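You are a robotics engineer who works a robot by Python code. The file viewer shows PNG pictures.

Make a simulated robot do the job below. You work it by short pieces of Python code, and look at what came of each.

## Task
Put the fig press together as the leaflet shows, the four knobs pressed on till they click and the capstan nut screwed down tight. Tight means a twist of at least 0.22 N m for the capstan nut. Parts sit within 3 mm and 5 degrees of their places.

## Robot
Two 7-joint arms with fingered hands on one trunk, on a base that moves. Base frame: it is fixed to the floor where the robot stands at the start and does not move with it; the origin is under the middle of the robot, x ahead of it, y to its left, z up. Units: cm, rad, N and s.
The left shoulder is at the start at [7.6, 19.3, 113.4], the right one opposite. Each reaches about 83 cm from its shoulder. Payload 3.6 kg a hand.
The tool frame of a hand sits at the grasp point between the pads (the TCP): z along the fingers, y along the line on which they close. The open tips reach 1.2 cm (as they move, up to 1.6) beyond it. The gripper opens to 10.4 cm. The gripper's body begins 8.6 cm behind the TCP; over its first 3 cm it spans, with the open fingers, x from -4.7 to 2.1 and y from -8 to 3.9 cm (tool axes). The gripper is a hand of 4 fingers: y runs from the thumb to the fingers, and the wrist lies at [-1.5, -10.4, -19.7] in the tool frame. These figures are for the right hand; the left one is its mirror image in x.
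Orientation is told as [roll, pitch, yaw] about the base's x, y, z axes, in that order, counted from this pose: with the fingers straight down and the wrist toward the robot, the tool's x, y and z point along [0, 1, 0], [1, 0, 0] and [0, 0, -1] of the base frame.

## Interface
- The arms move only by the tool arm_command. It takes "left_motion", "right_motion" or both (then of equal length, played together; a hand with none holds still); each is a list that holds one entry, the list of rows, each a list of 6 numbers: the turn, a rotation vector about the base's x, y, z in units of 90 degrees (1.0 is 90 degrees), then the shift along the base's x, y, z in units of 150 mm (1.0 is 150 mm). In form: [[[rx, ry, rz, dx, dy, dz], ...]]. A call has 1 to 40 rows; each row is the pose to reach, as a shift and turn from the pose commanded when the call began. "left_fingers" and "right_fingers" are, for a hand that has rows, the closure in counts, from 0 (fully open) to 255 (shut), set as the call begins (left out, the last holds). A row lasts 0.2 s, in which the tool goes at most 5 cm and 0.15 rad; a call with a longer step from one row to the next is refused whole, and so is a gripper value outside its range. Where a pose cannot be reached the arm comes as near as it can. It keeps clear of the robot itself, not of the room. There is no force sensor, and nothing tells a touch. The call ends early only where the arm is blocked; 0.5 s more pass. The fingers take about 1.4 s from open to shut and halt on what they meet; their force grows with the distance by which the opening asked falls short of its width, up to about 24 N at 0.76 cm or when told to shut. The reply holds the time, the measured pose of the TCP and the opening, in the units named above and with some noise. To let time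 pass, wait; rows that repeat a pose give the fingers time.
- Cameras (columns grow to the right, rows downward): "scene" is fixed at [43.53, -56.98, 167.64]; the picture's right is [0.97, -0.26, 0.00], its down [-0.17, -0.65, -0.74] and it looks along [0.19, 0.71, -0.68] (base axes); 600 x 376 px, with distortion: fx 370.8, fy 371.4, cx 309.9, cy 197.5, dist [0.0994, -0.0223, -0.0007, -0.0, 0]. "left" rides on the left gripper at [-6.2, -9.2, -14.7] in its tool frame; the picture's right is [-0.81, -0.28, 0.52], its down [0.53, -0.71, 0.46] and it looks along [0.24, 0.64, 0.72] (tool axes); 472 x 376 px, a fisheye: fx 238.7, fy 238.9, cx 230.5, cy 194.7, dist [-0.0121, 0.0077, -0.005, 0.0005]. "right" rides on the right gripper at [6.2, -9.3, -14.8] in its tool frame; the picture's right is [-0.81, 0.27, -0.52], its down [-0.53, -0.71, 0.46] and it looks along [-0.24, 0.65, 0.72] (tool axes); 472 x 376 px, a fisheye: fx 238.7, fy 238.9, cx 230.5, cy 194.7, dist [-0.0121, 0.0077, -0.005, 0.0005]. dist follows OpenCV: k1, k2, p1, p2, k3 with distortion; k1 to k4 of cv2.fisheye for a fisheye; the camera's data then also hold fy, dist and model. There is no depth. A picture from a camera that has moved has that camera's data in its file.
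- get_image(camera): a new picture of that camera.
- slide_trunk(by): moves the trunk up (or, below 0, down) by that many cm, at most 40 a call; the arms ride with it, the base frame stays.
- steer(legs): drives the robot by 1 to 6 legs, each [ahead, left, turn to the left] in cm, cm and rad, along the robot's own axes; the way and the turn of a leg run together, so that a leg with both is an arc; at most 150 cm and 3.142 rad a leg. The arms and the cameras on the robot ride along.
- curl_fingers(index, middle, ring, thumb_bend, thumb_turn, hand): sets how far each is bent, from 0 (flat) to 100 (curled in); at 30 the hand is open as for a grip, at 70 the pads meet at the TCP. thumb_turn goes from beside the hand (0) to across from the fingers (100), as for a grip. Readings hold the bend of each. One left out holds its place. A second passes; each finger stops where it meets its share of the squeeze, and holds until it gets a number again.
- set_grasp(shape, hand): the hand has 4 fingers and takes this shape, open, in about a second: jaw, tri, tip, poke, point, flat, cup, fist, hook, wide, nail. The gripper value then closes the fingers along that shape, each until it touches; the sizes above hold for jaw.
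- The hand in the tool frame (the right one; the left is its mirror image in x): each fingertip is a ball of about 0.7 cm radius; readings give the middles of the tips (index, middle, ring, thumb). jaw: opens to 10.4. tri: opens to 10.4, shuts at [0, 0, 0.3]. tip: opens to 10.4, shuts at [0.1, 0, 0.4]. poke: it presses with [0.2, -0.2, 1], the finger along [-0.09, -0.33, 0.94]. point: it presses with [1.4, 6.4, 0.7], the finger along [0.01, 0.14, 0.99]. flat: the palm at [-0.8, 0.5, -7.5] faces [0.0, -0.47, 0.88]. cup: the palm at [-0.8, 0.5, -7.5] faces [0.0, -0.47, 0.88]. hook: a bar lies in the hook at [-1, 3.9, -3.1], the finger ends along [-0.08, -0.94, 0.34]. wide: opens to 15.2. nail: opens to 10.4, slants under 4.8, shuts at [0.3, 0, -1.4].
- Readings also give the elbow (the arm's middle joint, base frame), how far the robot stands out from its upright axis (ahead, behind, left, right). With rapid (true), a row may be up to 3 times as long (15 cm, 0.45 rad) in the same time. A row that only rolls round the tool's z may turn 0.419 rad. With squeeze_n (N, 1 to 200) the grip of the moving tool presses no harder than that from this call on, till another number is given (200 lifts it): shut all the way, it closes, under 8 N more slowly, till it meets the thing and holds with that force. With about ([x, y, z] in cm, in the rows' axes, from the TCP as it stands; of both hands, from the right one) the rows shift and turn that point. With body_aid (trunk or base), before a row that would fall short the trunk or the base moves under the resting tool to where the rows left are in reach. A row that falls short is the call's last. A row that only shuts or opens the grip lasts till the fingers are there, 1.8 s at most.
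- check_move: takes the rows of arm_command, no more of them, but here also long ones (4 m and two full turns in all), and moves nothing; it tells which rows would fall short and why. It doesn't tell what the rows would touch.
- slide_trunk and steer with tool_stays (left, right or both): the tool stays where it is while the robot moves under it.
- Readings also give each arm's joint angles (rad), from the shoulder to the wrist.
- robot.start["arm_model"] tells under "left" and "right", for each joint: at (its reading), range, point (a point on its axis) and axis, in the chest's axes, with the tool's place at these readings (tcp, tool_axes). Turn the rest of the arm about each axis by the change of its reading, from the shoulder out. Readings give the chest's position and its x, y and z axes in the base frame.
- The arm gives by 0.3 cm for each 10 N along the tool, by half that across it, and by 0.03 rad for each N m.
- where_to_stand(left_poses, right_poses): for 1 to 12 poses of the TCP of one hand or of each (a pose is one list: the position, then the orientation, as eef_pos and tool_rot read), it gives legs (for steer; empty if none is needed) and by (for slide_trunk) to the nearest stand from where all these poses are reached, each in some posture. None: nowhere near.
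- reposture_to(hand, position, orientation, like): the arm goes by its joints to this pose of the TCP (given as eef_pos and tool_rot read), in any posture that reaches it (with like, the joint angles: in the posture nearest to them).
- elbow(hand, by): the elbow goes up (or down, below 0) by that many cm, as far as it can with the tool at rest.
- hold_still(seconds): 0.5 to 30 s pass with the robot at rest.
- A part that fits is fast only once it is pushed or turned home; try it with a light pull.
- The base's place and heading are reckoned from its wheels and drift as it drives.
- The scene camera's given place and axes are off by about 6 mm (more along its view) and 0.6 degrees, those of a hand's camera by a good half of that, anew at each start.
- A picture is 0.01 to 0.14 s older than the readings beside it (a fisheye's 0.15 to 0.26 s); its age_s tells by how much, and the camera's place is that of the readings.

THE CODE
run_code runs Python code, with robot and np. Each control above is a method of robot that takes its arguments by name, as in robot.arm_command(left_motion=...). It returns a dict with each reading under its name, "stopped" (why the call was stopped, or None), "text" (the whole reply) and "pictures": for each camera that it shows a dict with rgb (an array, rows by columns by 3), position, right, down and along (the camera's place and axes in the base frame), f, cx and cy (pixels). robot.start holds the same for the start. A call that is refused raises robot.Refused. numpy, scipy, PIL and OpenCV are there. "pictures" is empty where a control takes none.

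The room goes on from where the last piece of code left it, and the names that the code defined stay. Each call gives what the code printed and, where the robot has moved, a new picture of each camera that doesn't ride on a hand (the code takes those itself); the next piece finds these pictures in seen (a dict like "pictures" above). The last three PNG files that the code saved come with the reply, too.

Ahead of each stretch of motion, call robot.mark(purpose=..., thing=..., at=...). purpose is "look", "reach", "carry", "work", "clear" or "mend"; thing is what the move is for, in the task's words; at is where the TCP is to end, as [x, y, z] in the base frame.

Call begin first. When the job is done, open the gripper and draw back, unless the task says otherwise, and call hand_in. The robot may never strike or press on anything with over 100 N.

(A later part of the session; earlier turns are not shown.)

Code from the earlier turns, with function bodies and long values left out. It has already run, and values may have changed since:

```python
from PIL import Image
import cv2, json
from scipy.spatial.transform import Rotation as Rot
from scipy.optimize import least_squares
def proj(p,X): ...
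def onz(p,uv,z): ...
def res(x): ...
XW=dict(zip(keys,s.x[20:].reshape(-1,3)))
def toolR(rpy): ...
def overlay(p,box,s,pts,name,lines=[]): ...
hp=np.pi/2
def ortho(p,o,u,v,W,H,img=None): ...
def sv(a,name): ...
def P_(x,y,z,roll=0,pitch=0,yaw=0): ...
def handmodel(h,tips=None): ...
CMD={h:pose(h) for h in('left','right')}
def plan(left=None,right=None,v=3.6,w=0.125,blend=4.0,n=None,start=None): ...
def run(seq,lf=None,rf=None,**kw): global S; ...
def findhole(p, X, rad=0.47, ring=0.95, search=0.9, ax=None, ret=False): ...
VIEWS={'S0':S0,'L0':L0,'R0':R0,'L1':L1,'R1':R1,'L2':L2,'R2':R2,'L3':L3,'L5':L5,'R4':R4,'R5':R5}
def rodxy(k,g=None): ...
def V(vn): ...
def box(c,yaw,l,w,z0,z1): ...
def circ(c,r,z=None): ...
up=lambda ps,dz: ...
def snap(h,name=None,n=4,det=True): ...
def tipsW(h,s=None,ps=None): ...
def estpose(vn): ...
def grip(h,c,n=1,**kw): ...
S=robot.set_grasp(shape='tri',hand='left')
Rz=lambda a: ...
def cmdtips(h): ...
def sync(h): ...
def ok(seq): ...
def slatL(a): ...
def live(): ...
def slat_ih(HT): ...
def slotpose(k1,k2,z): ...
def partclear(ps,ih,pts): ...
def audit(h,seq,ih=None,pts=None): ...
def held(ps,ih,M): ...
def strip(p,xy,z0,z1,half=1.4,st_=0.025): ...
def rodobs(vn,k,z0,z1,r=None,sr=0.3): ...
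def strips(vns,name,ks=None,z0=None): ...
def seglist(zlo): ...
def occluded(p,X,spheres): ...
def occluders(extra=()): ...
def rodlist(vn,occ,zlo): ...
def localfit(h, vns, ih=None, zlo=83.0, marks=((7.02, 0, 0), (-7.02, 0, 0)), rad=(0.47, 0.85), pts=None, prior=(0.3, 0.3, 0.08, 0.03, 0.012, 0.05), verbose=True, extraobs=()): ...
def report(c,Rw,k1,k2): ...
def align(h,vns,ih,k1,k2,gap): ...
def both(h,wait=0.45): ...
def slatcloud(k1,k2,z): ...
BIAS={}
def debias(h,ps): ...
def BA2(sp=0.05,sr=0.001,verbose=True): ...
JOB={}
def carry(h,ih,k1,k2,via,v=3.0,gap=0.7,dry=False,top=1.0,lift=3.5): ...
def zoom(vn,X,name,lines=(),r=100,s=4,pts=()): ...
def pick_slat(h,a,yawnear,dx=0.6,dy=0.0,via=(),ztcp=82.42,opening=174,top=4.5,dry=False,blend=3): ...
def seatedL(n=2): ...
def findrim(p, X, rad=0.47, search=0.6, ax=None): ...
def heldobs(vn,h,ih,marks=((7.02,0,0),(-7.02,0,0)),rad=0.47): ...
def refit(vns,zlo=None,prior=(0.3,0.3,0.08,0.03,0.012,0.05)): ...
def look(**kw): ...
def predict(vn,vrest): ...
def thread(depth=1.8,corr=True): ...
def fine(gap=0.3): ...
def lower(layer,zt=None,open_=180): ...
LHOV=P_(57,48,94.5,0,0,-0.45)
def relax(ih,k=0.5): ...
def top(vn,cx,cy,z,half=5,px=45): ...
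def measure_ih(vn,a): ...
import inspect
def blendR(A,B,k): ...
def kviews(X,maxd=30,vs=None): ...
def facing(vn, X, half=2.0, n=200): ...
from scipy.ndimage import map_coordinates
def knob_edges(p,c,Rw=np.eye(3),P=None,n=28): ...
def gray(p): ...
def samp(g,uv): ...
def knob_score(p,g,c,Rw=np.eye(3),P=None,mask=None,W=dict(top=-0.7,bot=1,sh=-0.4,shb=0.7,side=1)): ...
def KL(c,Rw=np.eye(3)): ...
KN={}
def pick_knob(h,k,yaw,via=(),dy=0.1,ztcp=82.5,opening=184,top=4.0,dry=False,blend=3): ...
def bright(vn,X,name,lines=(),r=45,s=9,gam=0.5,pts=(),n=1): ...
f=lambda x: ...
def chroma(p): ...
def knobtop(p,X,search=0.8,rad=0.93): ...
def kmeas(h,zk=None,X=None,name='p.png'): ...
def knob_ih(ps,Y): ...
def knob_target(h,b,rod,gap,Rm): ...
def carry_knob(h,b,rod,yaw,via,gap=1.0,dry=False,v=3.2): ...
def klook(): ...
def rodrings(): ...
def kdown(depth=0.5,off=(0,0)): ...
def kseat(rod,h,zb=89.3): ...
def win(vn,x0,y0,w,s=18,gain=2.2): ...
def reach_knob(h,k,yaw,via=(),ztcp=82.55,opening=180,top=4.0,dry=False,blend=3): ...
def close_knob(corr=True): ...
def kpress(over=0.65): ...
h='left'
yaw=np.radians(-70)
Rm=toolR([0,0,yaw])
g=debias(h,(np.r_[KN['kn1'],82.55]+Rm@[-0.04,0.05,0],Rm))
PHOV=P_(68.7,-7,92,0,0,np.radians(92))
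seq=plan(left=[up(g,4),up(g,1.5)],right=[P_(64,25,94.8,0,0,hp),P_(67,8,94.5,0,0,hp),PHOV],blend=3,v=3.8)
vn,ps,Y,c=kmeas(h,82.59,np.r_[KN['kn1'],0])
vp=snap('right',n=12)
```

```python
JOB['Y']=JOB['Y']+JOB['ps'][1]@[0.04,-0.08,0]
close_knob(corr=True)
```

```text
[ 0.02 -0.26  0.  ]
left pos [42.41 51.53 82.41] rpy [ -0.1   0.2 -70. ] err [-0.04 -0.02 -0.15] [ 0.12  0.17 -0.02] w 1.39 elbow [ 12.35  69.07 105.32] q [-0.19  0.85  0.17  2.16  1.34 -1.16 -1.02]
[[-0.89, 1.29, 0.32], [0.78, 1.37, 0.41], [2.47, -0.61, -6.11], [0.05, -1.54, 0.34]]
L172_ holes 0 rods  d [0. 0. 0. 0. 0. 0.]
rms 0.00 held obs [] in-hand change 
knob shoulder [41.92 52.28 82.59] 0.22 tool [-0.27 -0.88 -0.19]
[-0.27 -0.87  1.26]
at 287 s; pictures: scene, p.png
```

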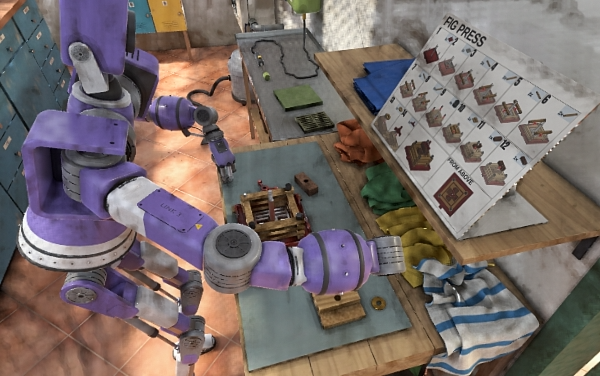

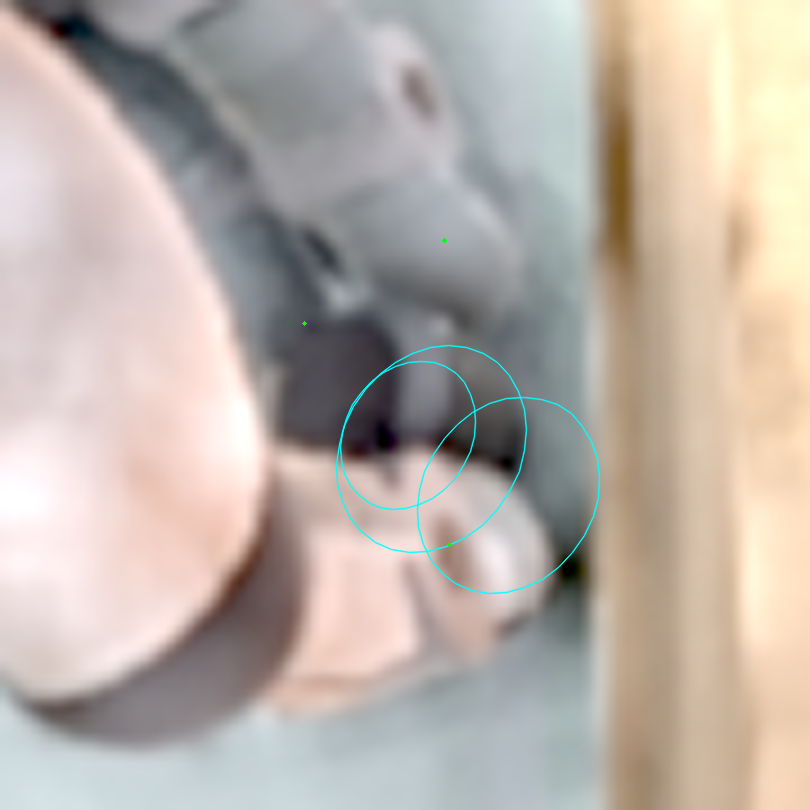

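```python
vn='L172_'; ps=estpose(vn); X=ps[0]+ps[1]@[0,-0.1,0]; X[2]=82.59; c=bright(vn,X-[0,0,0.6],'p.png')
Y=np.ravel(onz(V(vn),c(361,398)[None],82.59)); b=knob_ih(ps,Y); print(b)
carry_knob('left',b,'rNL',yaw,[(45.5,41,92.3,1)])
```

```text
[ 0.19 -0.09  1.26]
left hand [15.3, 15.3, 14.3, 11.8, 9.5, 7.6, 5.6, 3.6, 1.5, 1.5, 1.3, 1.3, 1.3]
q4 [2.18, 2.2, 2.26, 2.32, 2.38, 2.42, 2.44, 2.44, 2.43, 2.41, 2.4, 2.4, 2.4]
[47.56 31.92 92.62] True
left pos [47.49 31.84 92.62] rpy [ -0.2   0.3 -70. ] err [-0.07 -0.08 -0.  ] [ 0.19  0.31 -0.01] w 1.22 elbow [28.95 61.4  97.91] q [ 0.58  0.58 -0.49  2.39  0.93 -1.54 -0.23]
[[-0.78, 1.2, 0.43], [0.85, 1.26, 0.49], [2.49, -0.73, -5.6], [-0.01, -1.64, 0.31]]
L173_ holes 2 rods  d [-0.08 -0.02 -0.03 -0.02  0.04  0.  ]
R174_ holes 1 rods  d [-0.01  0.    0.01  0.01  0.01  0.01]
rms 0.32 held obs [] in-hand change 
predicted knob bottom - rod tip [-0.03 -0.11  0.83]
at 290 s; pictures: scene, p.png, o.png
```

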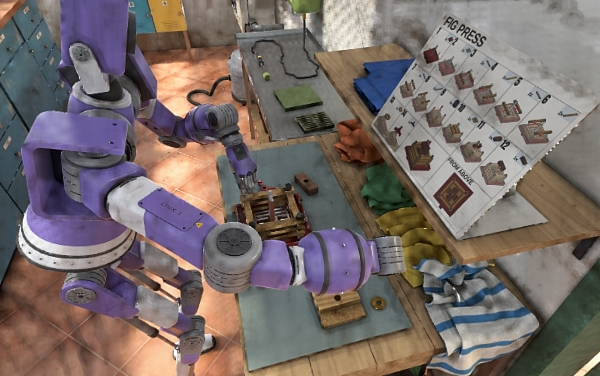

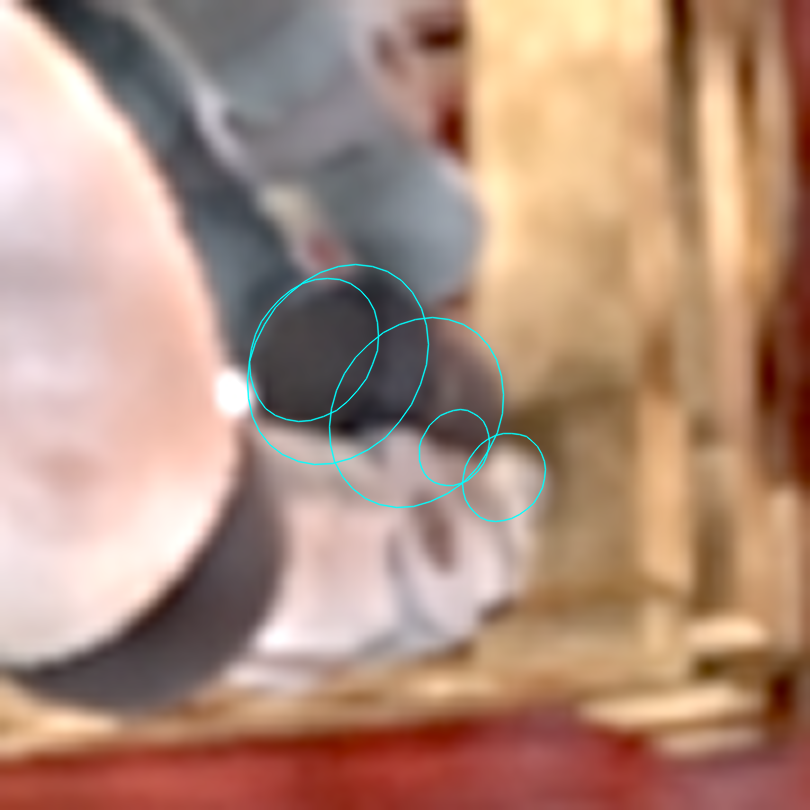

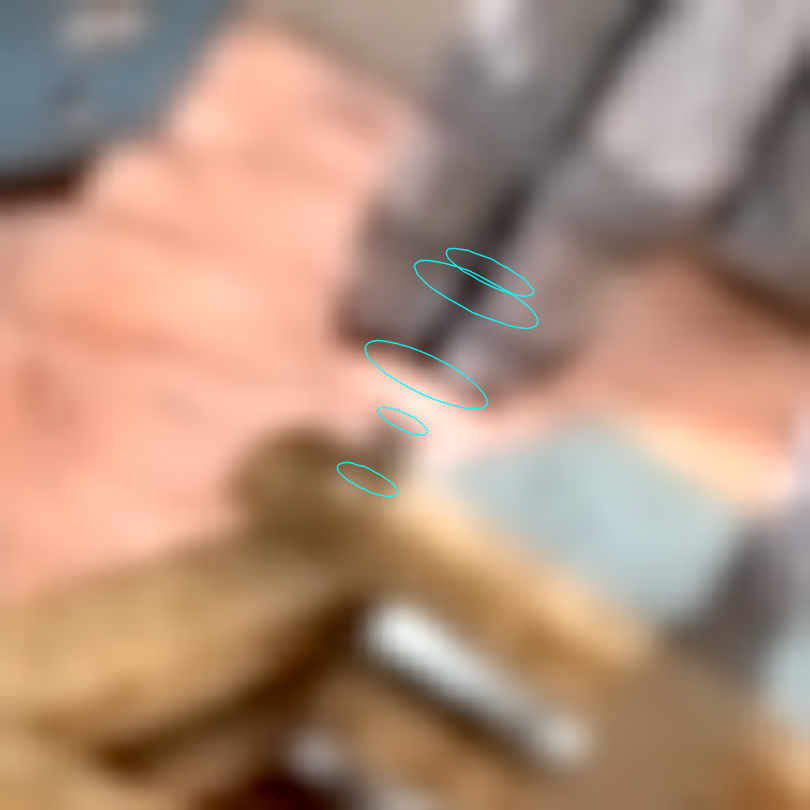

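```python
SL6=[l for k in [('rNR','rFR'),('rFL','rNL')] for l in box(slotpose(*k,0)[0],0,17,2.2,89.3,89.3)[:1]]
KLS=[l for k in('rFR','rNR','rFL') for l in KL(np.r_[rodxy(k)[:2],89.38])]
overlay(V(JOB['vns'][0]),(110,60,350,320),4,[],'p.png',SL6+KLS+[circ(XW['post'],0.6)])
```

```text
at 290 s; pictures: p.png
```

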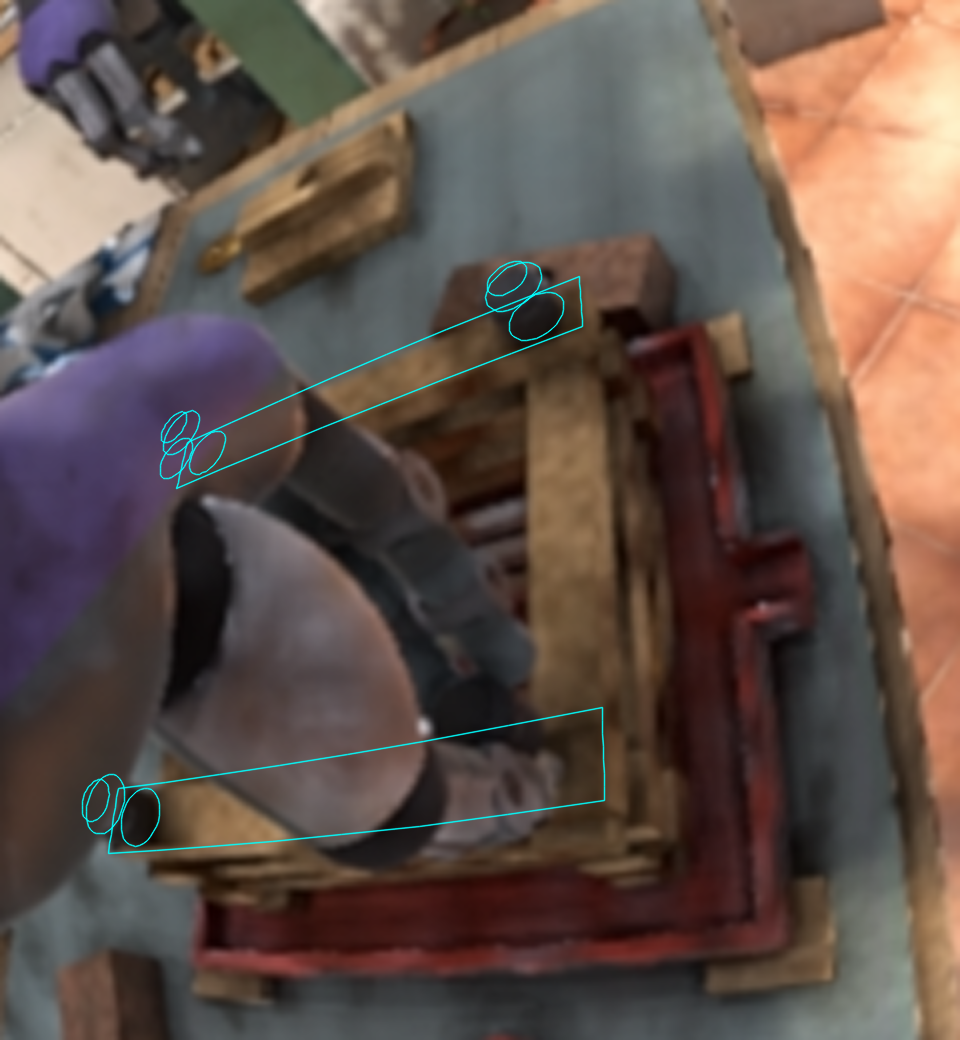

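```python
kdown(0.5)
```

```text
left pos [47.49 31.94 91.34] rpy [ -0.2   0.2 -70. ] err [-0.1  -0.09  0.05] [ 0.08  0.27 -0.02] w 1.22 elbow [28.3  61.81 98.05] q [ 0.56  0.58 -0.5   2.37  0.91 -1.5  -0.27]
[[-0.78, 1.2, 0.43], [0.85, 1.26, 0.49], [2.49, -0.73, -5.6], [-0.01, -1.64, 0.31]] [-0.03  0.05  0.06]
L175_ holes 2 rods  d [ 0.01 -0.05  0.05 -0.03 -0.06 -0.01]
R176_ holes 1 rods  d [-0.01  0.01  0.02  0.02  0.01  0.01]
rms 0.37 held obs [] in-hand change 
predicted knob bottom - rod tip [ 0.08  0.01 -0.41]
at 291 s; pictures: scene, p.png, o.png
```

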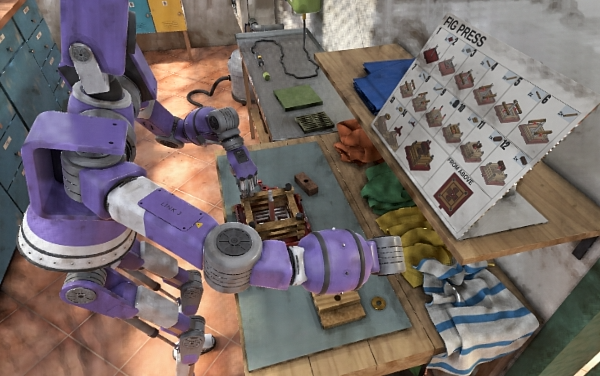

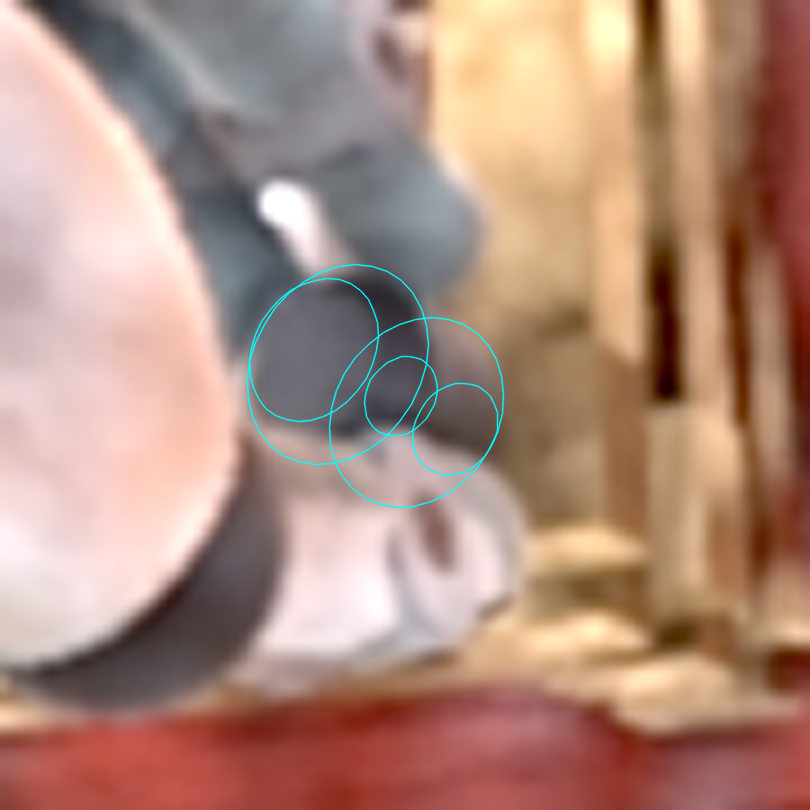

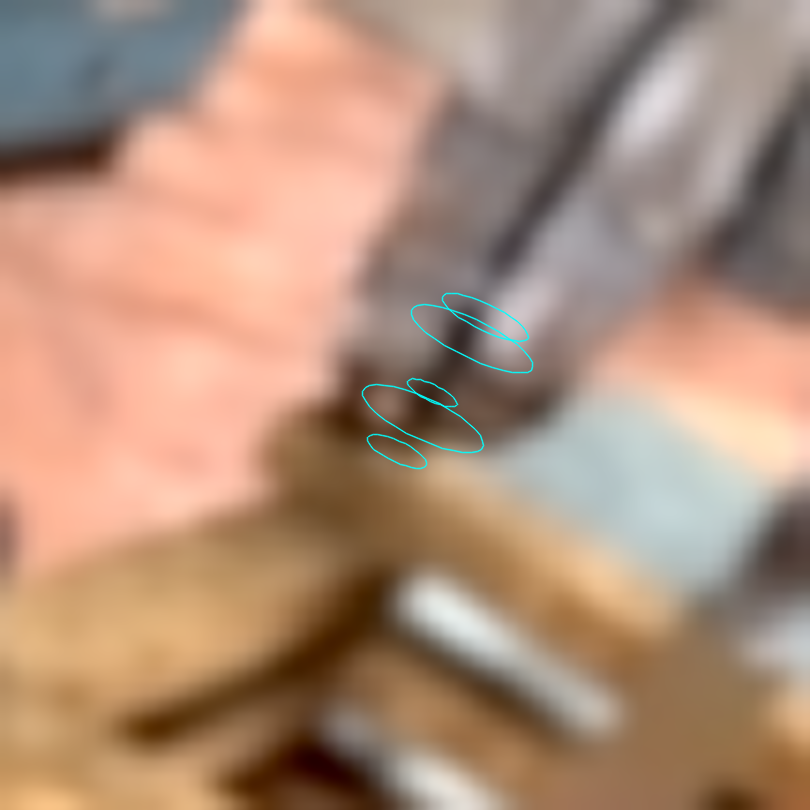

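```python
kpress(0.7)
```

```text
left pos [47.58 31.98 90.42] rpy [  0.1  -0.1 -70. ] err [-0.01 -0.05  0.47] [-0.09 -0.09  0.04] w 1.26 elbow [27.69 61.76 98.06] q [ 0.53  0.59 -0.5   2.35  0.9  -1.47 -0.29]
[[-0.87, 0.93, 0.27], [0.94, 1.2, 0.31], [2.48, -0.38, -6.63], [-0.03, -1.41, 0.2]] [ 0.02 -0.06  0.54]
L177_ holes 2 rods  d [-0.1  -0.02 -0.07 -0.02  0.07  0.01]
rms 0.50 held obs [] in-hand change 
pressed: bottom if no slip 89.12998180211329
left pos [47.55 31.99 93.51] rpy [ -0.1   0.3 -70.1] err [-0.04 -0.04  0.06] [ 0.23  0.21 -0.07] w 0.93 elbow [29.38 61.48 98.17] q [ 0.61  0.58 -0.49  2.4   0.95 -1.55 -0.21]
[[-0.87, 0.97, 0.38], [0.89, 0.94, 0.24], [2.43, -0.69, -5.6], [-0.01, -1.04, 0.25]] [-0.08  0.06  0.12]
L178_ holes 2 rods  d [-0.08 -0.01 -0.04 -0.01  0.05 -0.  ]
R179_ holes 1 rods  d [-0.01  0.    0.01  0.01  0.01  0.  ]
rms 0.28 held obs [] in-hand change
at 295 s; pictures: scene, st.png, p.png, o.png
```

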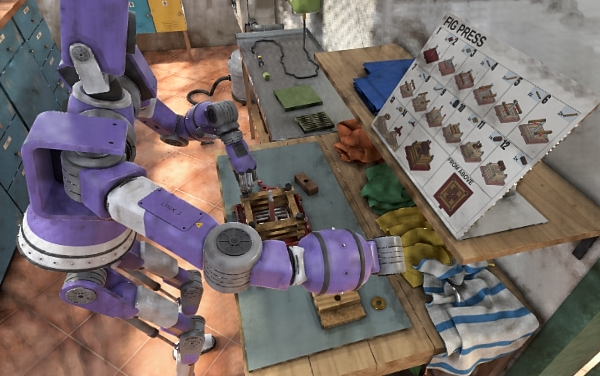

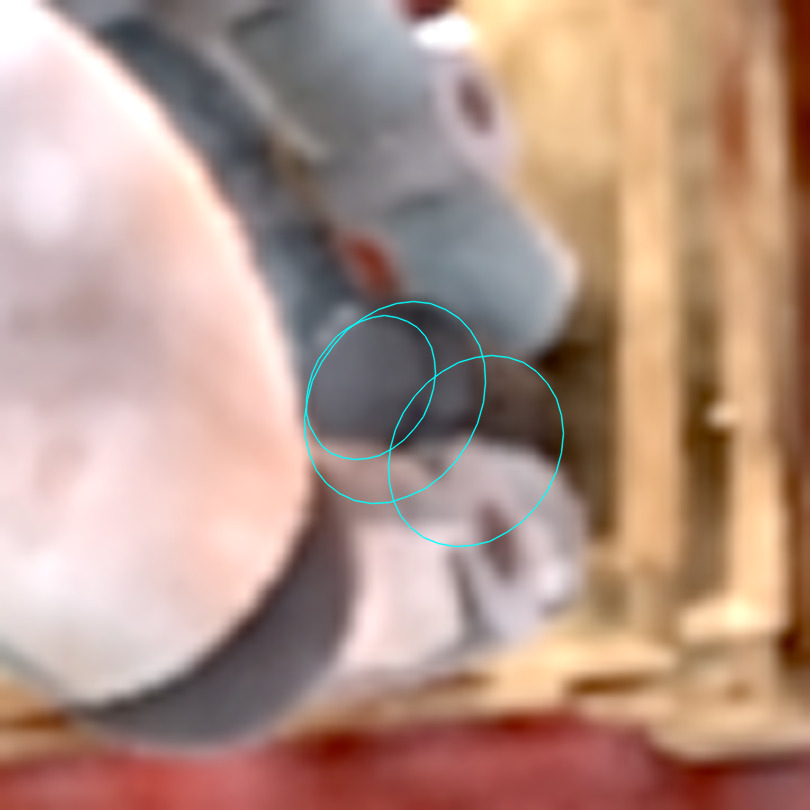

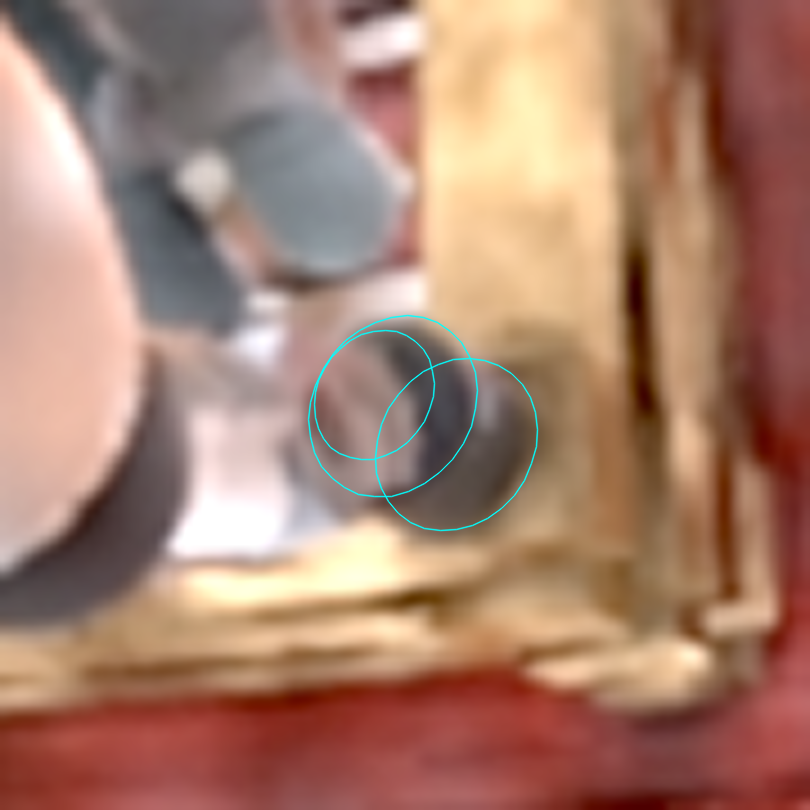

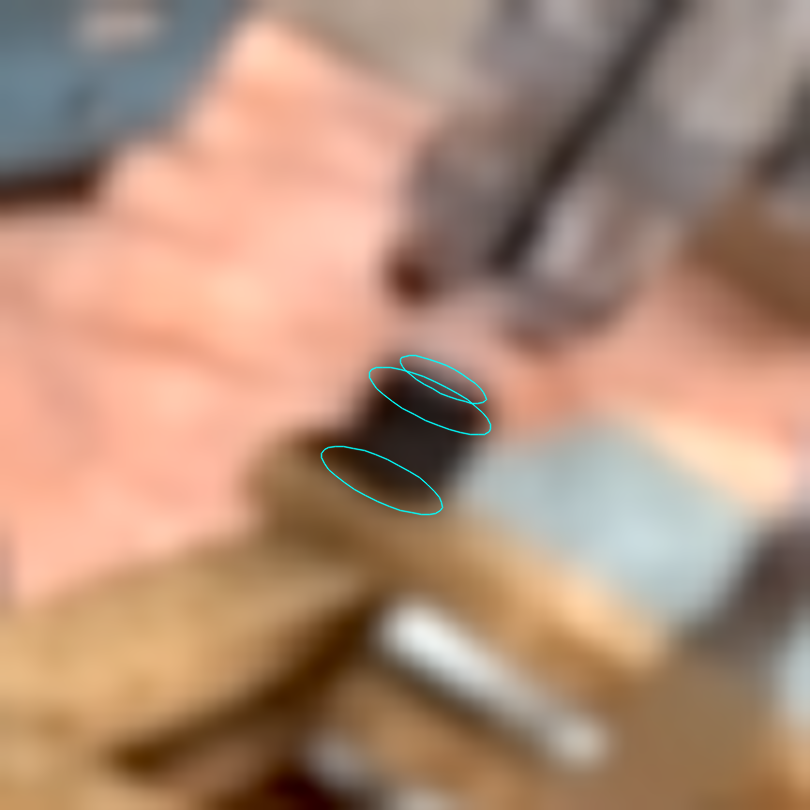

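```python
vp='R179_'; print(V(vp)['position'])
cP=zoom(vp,np.array([66.5,-7,83]),'p.png',r=85,s=6)
kv=kviews(np.array([65.3,-7.1,84]),38); print(kv[:12])
c2=zoom('R124_',np.array([65,-5,83]),'o.png',r=70,s=7)
```

```text
[ 62.58 -16.69 106.84]
[(np.float64(13.6), 'R66_'), (np.float64(13.8), 'R68_'), (np.float64(24.9), 'R171_'), (np.float64(24.9), 'R174_'), (np.float64(24.9), 'R176_'), (np.float64(24.9), 'R179_'), (np.float64(26.1), 'R124_'), (np.float64(32.3), 'R90_'), (np.float64(32.7), 'R151_'), (np.float64(32.7), 'R152_'), (np.float64(34.5), 'R162_'), (np.float64(34.8), 'R161_')]
at 295 s; pictures: p.png, o.png
```

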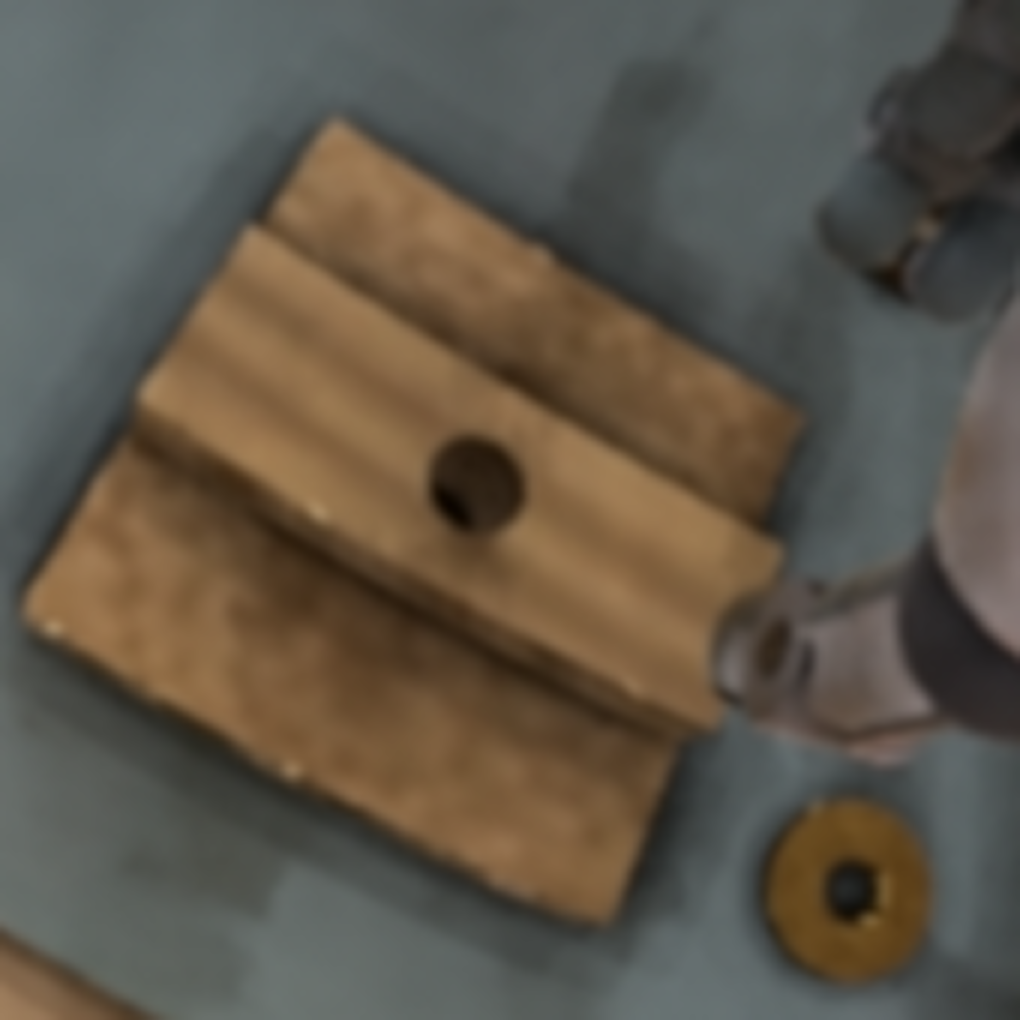

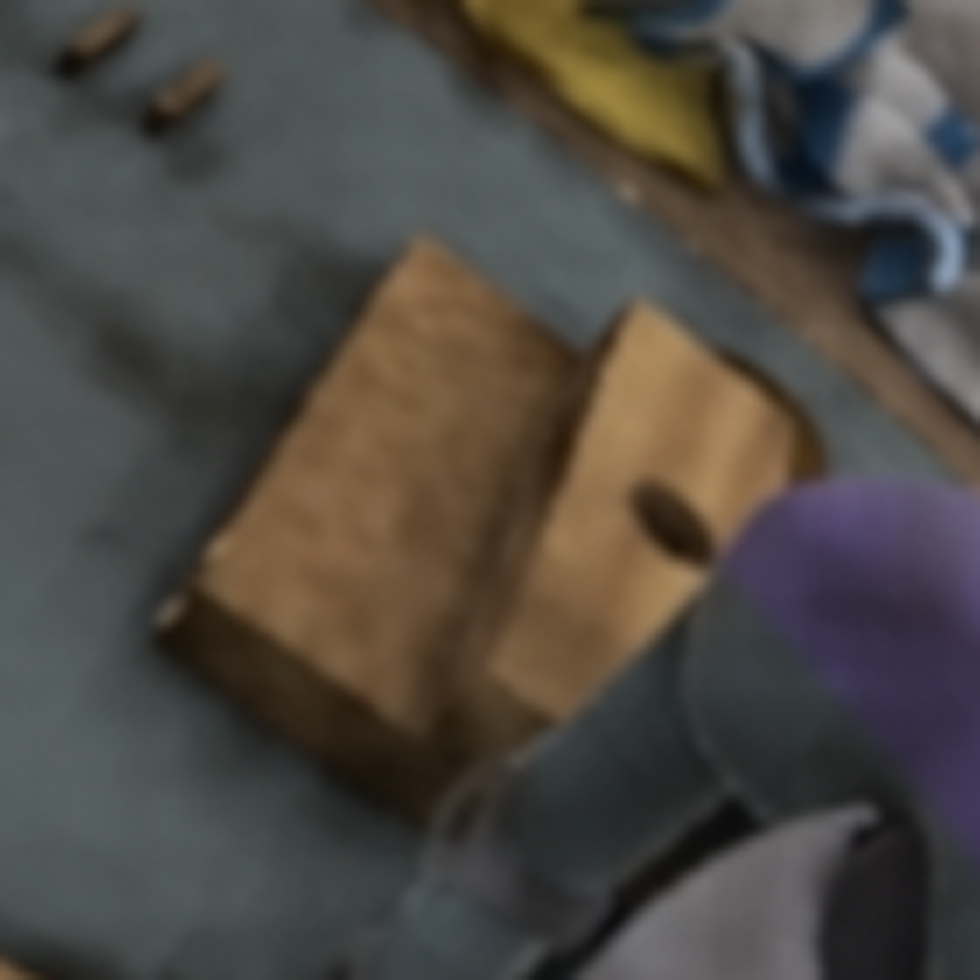

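```python
def platepts(x):
    cx,cy,yw,L,W,t,bw,H=x; R_=Rz(yw); c=np.array([cx,cy,81.14])
    return lambda kind,a,b:c+R_@{'p':[a*L/2,b*W/2,t],'b':[a*L/2,b*bw/2,H],'z':[a*L/2,b*W/2,0],'h':[0,0,H]}[kind]
O=[(vp,cP,'p',-1,1,337,115),(vp,cP,'p',1,1,806,416),(vp,cP,'p',1,-1,612,926),(vp,cP,'p',-1,-1,22,607),(vp,cP,'b',-1,1,252,226),(vp,cP,'b',1,1,785,546),(vp,cP,'b',-1,-1,136,400),(vp,cP,'h',0,0,477,485),
('R124_',c2,'p',1,1,422,233),('R124_',c2,'p',-1,1,196,578),('R124_',c2,'z',-1,1,155,632),('R124_',c2,'b',1,1,640,298),('R124_',c2,'b',-1,1,488,672),('R124_',c2,'h',0,0,672,522)]
PVV={v:V(v) for v in(vp,'R124_')}
o=least_squares(lambda x:np.concatenate([proj(PVV[v],platepts(x)(k,a,b))[0]-c(X,Y) for v,c,k,a,b,X,Y in O]),[65.3,-7.1,0.04,11,11,1.2,3.8,3.1]); print(o.x,np.degrees(o.x[2]),np.abs(o.fun).max()); PL=o.x
r=findhole(PVV[vp],platepts(PL)('h',0,0),0.87,1.4); print(r)
r=findhole(PVV[vp],XW['washer'],0.7,1.4); print(r)
sv(np.hstack([top(vp,65.3,-7.1,81.14+PL[7],half=7,px=40),top(vp,76,-10,81.49,half=3.5,px=80)]),'o.png')
```

```text
[65.51 -7.43  0.02 11.17 11.22  1.53  3.84  3.08] 1.4064101425446605 1.6324417280011687
(array([164.77, 249.59]), 0.9502915143966675, 81.34669494628906, array([65.47, -7.46, 84.22]))
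(array([227.24, 316.85]), 0.971021294593811, 88.90582275390625, array([ 76.04, -10.01,  81.48]))
Traceback (most recent call last):
  File "code157", line 10, in <module>
    sv(np.hstack([top(vp,65.3,-7.1,81.14+PL[7],half=7,px=40),top(vp,76,-10,81.49,half=3.5,px=80)]),'o.png')
                                                             ~~~^^^^^^^^^^^^^^^^^^^^^^^^^^^^^^^^
  File "code75", line 3, in top
    return ortho(V(vn),np.array([cx+half,cy+half,z]),np.array([0,-2.*half,0]),np.array([-2.*half,0,0]),2*half*px,2*half*px)
  File "code14", line 19, in ortho
    m=proj(p,X).reshape(H,W,2).astype(np.float32)
      ~~~~~~~~~~~~~~~~~^^^^^^^
TypeError: 'float' object cannot be interpreted as an integer
at 295 s; pictures: none, as the robot has not moved
```

```python
ps=estpose(vp); p=V(vp); print(S['right_fingertips'])
# side view of the own fingers, on planes x_tool = const
def toolplane(vn,xt,y0=-1,y1=8,z0=-8,z1=2,px=50):
    ps=estpose(vn); return ortho(V(vn),ps[0]+ps[1]@[xt,y0,z0],ps[1]@[0,y1-y0,0],ps[1]@[0,0,z1-z0],int((y1-y0)*px),int((z1-z0)*px))
a=np.clip(toolplane(vp,1.55)*2.0,0,255).astype(np.uint8).copy()
for y in range(-1,9): a[::6,min((y+1)*50,449)]=(0,255,255)
for z in range(-8,3): a[min((z+8)*50,499),::6]=(0,255,255)
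# the right hand seen by the left camera while it held slat G (opening 2.2)
psG=estpose('R104_'); pG=V('L105_')
b=ortho(pG,psG[0]+psG[1]@[-0.9,-1,-8],psG[1]@[0,9,0],psG[1]@[0,0,10],450,500); b=np.clip(b*1.6,0,255).astype(np.uint8).copy()
for y in range(-1,9): b[::6,min((y+1)*50,449)]=(0,255,255)
for z in range(-8,3): b[min((z+8)*50,499),::6]=(0,255,255)
print(psG[1].T@(pG['position']-psG[0]))
sv(np.hstack([a,b]),'o.png')
```

```text
[[0.9, 3.09, 0.39], [-0.79, 3.17, 0.4], [-2.51, -0.67, -5.46], [-0.05, -3.26, 0.26]]
[ 20.45 -16.99 -17.82]
at 295 s; pictures: o.png
```

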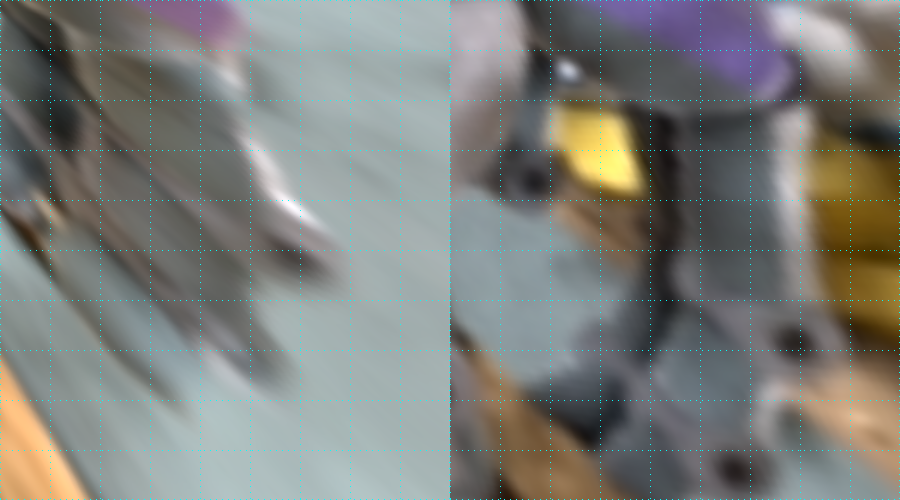

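```python
XW['plate']=np.array([65.47,-7.46,84.22]); XW['washer']=np.array([76.04,-10.01,81.49])
Rm=toolR([0,0,hp+PL[2]]); g=debias('right',(np.r_[XW['plate'][:2],83.97]+Rm@[-3.0,0,0],Rm)); print(g[0])
tl=CMD['left']
seq=plan(right=[up(g,4),up(g,1.5)],left=[(tl[0]+[2,5,0.8],tl[1]),LHOV],blend=3); seq['right']+=[up(g,0.6),g,g]; seq['left']+=[LHOV]*3; audit('left',seq); assert ok(seq)
robot.mark(purpose="reach",thing="pressing plate",at=g[0].tolist())
run(seq,lf=135,squeeze_n=200); print(S['right_fingertips'])
vn=snap('right',n=8); localfit('right',[vn],zlo=92.5); ps=estpose(vn); print(ps[0],ps[1].T@(XW['plate']-ps[0]))
def PLM(x=PL):
    L,W,t,bw,H=x[3:]; o=np.zeros(3); return box(o,0,L,W,-H,-H+t)+box(o,0,L,bw,-H+t,0)[1:]+[circ(o,0.87)]
PM=PLM()
overlay(V(vn),(0,80,330,376),3,[(x_,'') for x_ in tipsW('right',ps=ps)],'p.png',[XW['plate']+l@Rz(PL[2]).T for l in PM])
```

```text
[68.61 -7.53 83.86]
left hand [1.8, 3.3, 5.5, 7.3, 9.1, 11.0, 12.0, 13.0, 13.9, 14.3, 14.3, 14.3, 14.3]
left pos [56.86 48.11 94.51] rpy [ -0.5   0.4 -25.8] err [-0.14  0.11  0.01] [-0.24  0.56  0.  ] w 4.87 elbow [ 25.61  65.67 101.04] q [ 0.46  0.72 -0.05  2.28  0.83 -1.49  0.1 ]
right pos [68.48 -7.5  83.8 ] rpy [ 0.2 -0.1 91.5] err [-0.13  0.03 -0.06] [0.11 0.17 0.1 ] w 4.86 elbow [ 44.05 -11.17 113.42] q [ 1.5   0.7  -1.39  0.57  2.12 -1.4  -1.91]
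[[0.9, 3.09, 0.39], [-0.79, 3.17, 0.4], [-2.51, -0.67, -5.46], [-0.05, -3.26, 0.26]]
R180_ holes 1 rods  d [ 0.03  0.03  0.03  0.03 -0.   -0.02]
rms 0.24 held obs [] in-hand change 
[68.42 -7.35 84.02] [ 2.96 -0.04 -0.19]
at 298 s; pictures: scene, p.png
```

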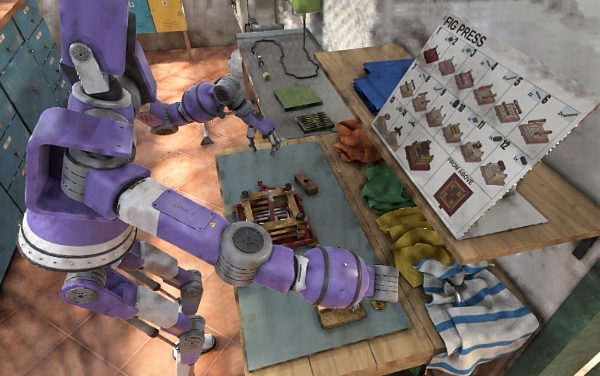

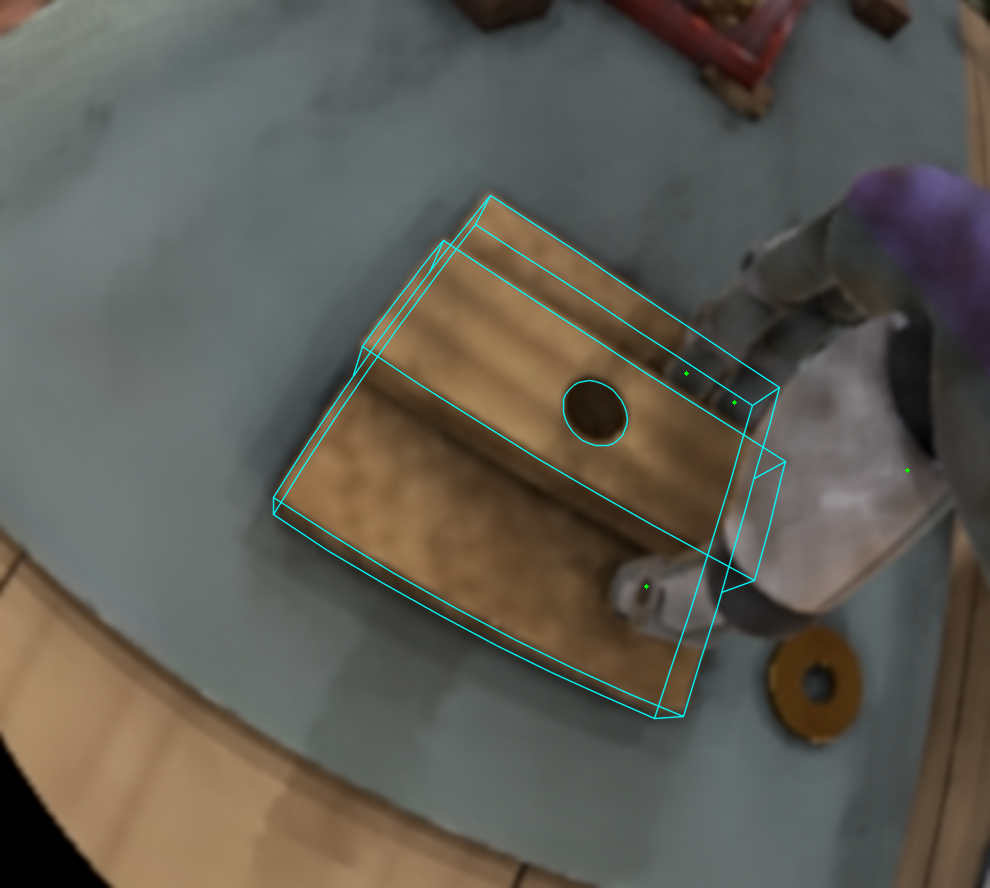

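```python
grip('right',185,n=5); print(S['right_fingertips'])
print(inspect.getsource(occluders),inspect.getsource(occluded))
def segpts(a,b,n): 
    a,b=np.array(a,float),np.array(b,float); t=np.linspace(0.06,0.94,n)[:,None]; return a+(b-a)*t,np.tile((b-a)/np.linalg.norm(b-a),(n,1))
def ringpts(c,r,n,a0=0,a1=2*np.pi):
    a=np.linspace(a0,a1,n,endpoint=False); return np.array(c)+np.c_[r*np.cos(a),r*np.sin(a),0*a],np.c_[-np.sin(a),np.cos(a),0*a]
def raybox(o,X,lo,hi):
    d=X-o; d[np.abs(d)<1e-9]=1e-9; t1=(lo-o)/d; t2=(hi-o)/d; tn=np.minimum(t1,t2).max(1); tf=np.maximum(t1,t2).min(1); return (tn<tf)&(tn<1)&(tf>0)
def boxmodel(boxes,hole=None,step=0.45):
    P=[];T=[]
    for lo,hi,bottom in boxes:
        cs=[(lo[0],lo[1]),(hi[0],lo[1]),(hi[0],hi[1]),(lo[0],hi[1])]
        for i in range(4):
            a,b=cs[i],cs[(i+1)%4]
            for z in([hi[2],lo[2]] if bottom else [hi[2]]):
                p_,t_=segpts((*a,z),(*b,z),max(3,int(np.hypot(a[0]-b[0],a[1]-b[1])/step))); P.append(p_);T.append(t_)
            p_,t_=segpts((*a,lo[2]),(*a,hi[2]),4); P.append(p_);T.append(t_)
    if hole: p_,t_=ringpts((0,0,0),hole,28); P.append(p_);T.append(t_)
    return dict(P=np.vstack(P),T=np.vstack(T),boxes=[(np.array(b[0],float),np.array(b[1],float)) for b in boxes])
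def handocc(p,X,hands,grow=0.25):
    o=p['position']; m=np.zeros(len(X),bool)
    for ps,sp in hands:
        Cc=ps[0]+sp[:,:3]@ps[1].T
        for c,r in zip(Cc,sp[:,3]):
            if np.linalg.norm(c-o)<r+0.5: continue
            d=X-o; L=np.linalg.norm(d,axis=1); t=np.clip(((c-o)@d.T)/L**2,0,1); m|=np.linalg.norm(o+d*t[:,None]-c,axis=1)<r+grow
    return m
def edgeobs(p,M,c,Rw,hands,search=3.0,thr=5,post=True,extra=None):
    X=c+M['P']@Rw.T; oc=Rw.T@(p['position']-c); vis=np.ones(len(X),bool)
    for lo,hi in M.get('boxes',[]): vis&=~raybox(oc,M['P'].copy(),lo+0.06,hi-0.06)
    vis&=~handocc(p,X,hands)
    if post:
        sp=np.array([(0,0,z,0.75) for z in np.arange(84,95.6,0.6)]); vis&=~handocc(p,X,[((np.r_[XW['post'][:2],0],np.eye(3)),sp)],0.15)
    if extra is not None: vis&=extra(X)
    uv=proj(p,X); tg=proj(p,X+0.1*M['T']@Rw.T)-uv; ln=np.linalg.norm(tg,axis=1); tg/=ln[:,None]+1e-9; n=np.c_[-tg[:,1],tg[:,0]]
    vis&=(uv[:,0]>5)&(uv[:,0]<466)&(uv[:,1]>5)&(uv[:,1]<370)&(np.hypot(uv[:,0]-230,uv[:,1]-195)<250)&(ln>0.15)
    f=np.sqrt(np.clip(p['f32'],0,255))*16; s=np.arange(-search-0.5,search+0.51,0.25); out=[]
    for i in np.where(vis)[0]:
        pr=0
        for k in(-1,0,1):
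            q=uv[i]+s[:,None]*n[i]+k*tg[i]; pr=pr+np.stack([map_coordinates(f[...,ch],[q[:,1],q[:,0]],order=1) for ch in range(3)],1)/3
        gmag=np.linalg.norm(pr[4:]-pr[:-4],axis=1); ss=s[2:-2]; sc=gmag*np.exp(-0.5*(ss/(search*0.9))**2); j=sc.argmax()
        if 0<j<len(ss)-1 and gmag[j]>thr:
            w=np.clip(gmag[max(0,j-3):j+4]-0.6*gmag[j],0,None); out.append((i,uv[i]+n[i]*(w@ss[max(0,j-3):j+4])/w.sum(),n[i],min(1,gmag[j]/25)))
    return out
def handsof(vn):
    Sv=VIEWS[vn]['S']; out=[]
    for h in('left','right'):
        ps=estpose(vn) if VIEWS[vn]['cam']==h else (np.array(Sv[h+'_eef_pos'])-BIAS[h],toolR(Sv[h+'_tool_rot']))
        sp=handmodel(h,Sv[h+'_fingertips']); sgn=1 if h=='right' else -1
        sp=np.vstack([sp,[(0,-2.6,-3.6,1.5),(0.2*sgn,-2.4,-5.2,1.9),(0.3*sgn,-2.0,-7,2.1)]]); out.append((ps,sp))
    return out
def edgefit(vns,M,c,Rw,prior=(0.3,0.3,0.3,0.05,0.05,0.05),searches=(4,2.5,1.5),show=None,extra=None):
    Ps={v:V(v) for v in vns}; H={v:handsof(v) for v in vns}; x=np.zeros(6); c0,R0=c.copy(),Rw.copy()
    pose_=lambda x:(c0+x[:3],Rot.from_rotvec(x[3:]).as_matrix()@R0)
    for s_ in searches:
        c,Rw=pose_(x); OB={v:edgeobs(Ps[v],M,c,Rw,H[v],s_,extra=extra) for v in vns}
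        A={v:[np.array([o[k] for o in OB[v]]) for k in range(4)] for v in vns if len(OB[v])>3}
        def f(x):
            c,Rw=pose_(x); return np.concatenate([x/prior]+[((proj(Ps[v],c+M['P'][a[0]]@Rw.T)-a[1])*a[2]).sum(1)*a[3]/0.6 for v,a in A.items()])
        o=least_squares(f,x,loss='cauchy',f_scale=1.0,x_scale=[.1,.1,.1,.01,.01,.01]); x=o.x
    c,Rw=pose_(x); print('edgefit n',{v:len(OB[v]) for v in vns},'med',np.median(np.abs(o.fun[6:])).round(2),'d',x[:3],np.degrees(x[3:]))
    JOB['eobs']=OB; return c,Rw
def showfit(vn,lines,c,Rw,name,r=130,s=3.5):
    cvt=zoom(vn,c,name,[c+l@Rw.T for l in lines],r=r,s=s); im=np.array(Image.open(name).convert('RGB')); o0=cvt(0,0)
    for o in JOB['eobs'].get(vn,[]): q=(o[1]-o0)*s; cv2.circle(im,(int(round(q[0])),int(round(q[1]))),2,(255,0,255),-1)
    sv(im,name)
L_,W_,t_,bw_,H_=PL[3:]
MP=boxmodel([((-L_/2,-W_/2,-H_),(L_/2,W_/2,-H_+t_),True),((-L_/2,-bw_/2,-H_+t_),(L_/2,bw_/2,0),False)],hole=0.87)
vn=snap('right',n=8); localfit('right',[vn],zlo=92.5); ps=estpose(vn)
c,Rw=edgefit([vn],MP,XW['plate'],Rz(PL[2]),prior=(0.3,0.3,0.1,0.01,0.01,0.05)); showfit(vn,PM,c,Rw,'p.png')
IHP=(ps[1].T@(c-ps[0]),ps[1].T@Rw); print(IHP)
```

```text
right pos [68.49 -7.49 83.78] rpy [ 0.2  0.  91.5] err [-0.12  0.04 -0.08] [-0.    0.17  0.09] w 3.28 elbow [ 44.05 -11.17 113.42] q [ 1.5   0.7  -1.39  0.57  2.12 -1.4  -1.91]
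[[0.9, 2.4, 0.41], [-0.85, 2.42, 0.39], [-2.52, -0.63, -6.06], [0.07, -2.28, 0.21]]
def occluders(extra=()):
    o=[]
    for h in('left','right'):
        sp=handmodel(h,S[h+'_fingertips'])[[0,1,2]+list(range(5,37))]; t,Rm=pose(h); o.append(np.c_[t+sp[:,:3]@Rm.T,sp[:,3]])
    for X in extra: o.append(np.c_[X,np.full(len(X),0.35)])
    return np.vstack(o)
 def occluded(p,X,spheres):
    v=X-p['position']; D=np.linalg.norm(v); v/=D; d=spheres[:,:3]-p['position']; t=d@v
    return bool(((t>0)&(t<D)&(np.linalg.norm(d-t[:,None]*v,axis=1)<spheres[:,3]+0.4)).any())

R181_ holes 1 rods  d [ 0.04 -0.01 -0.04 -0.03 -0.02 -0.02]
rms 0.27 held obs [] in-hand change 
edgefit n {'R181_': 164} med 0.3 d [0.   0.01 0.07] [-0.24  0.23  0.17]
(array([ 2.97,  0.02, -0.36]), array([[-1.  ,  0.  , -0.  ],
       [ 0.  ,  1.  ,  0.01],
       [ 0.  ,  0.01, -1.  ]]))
at 300 s; pictures: scene, p.png
```

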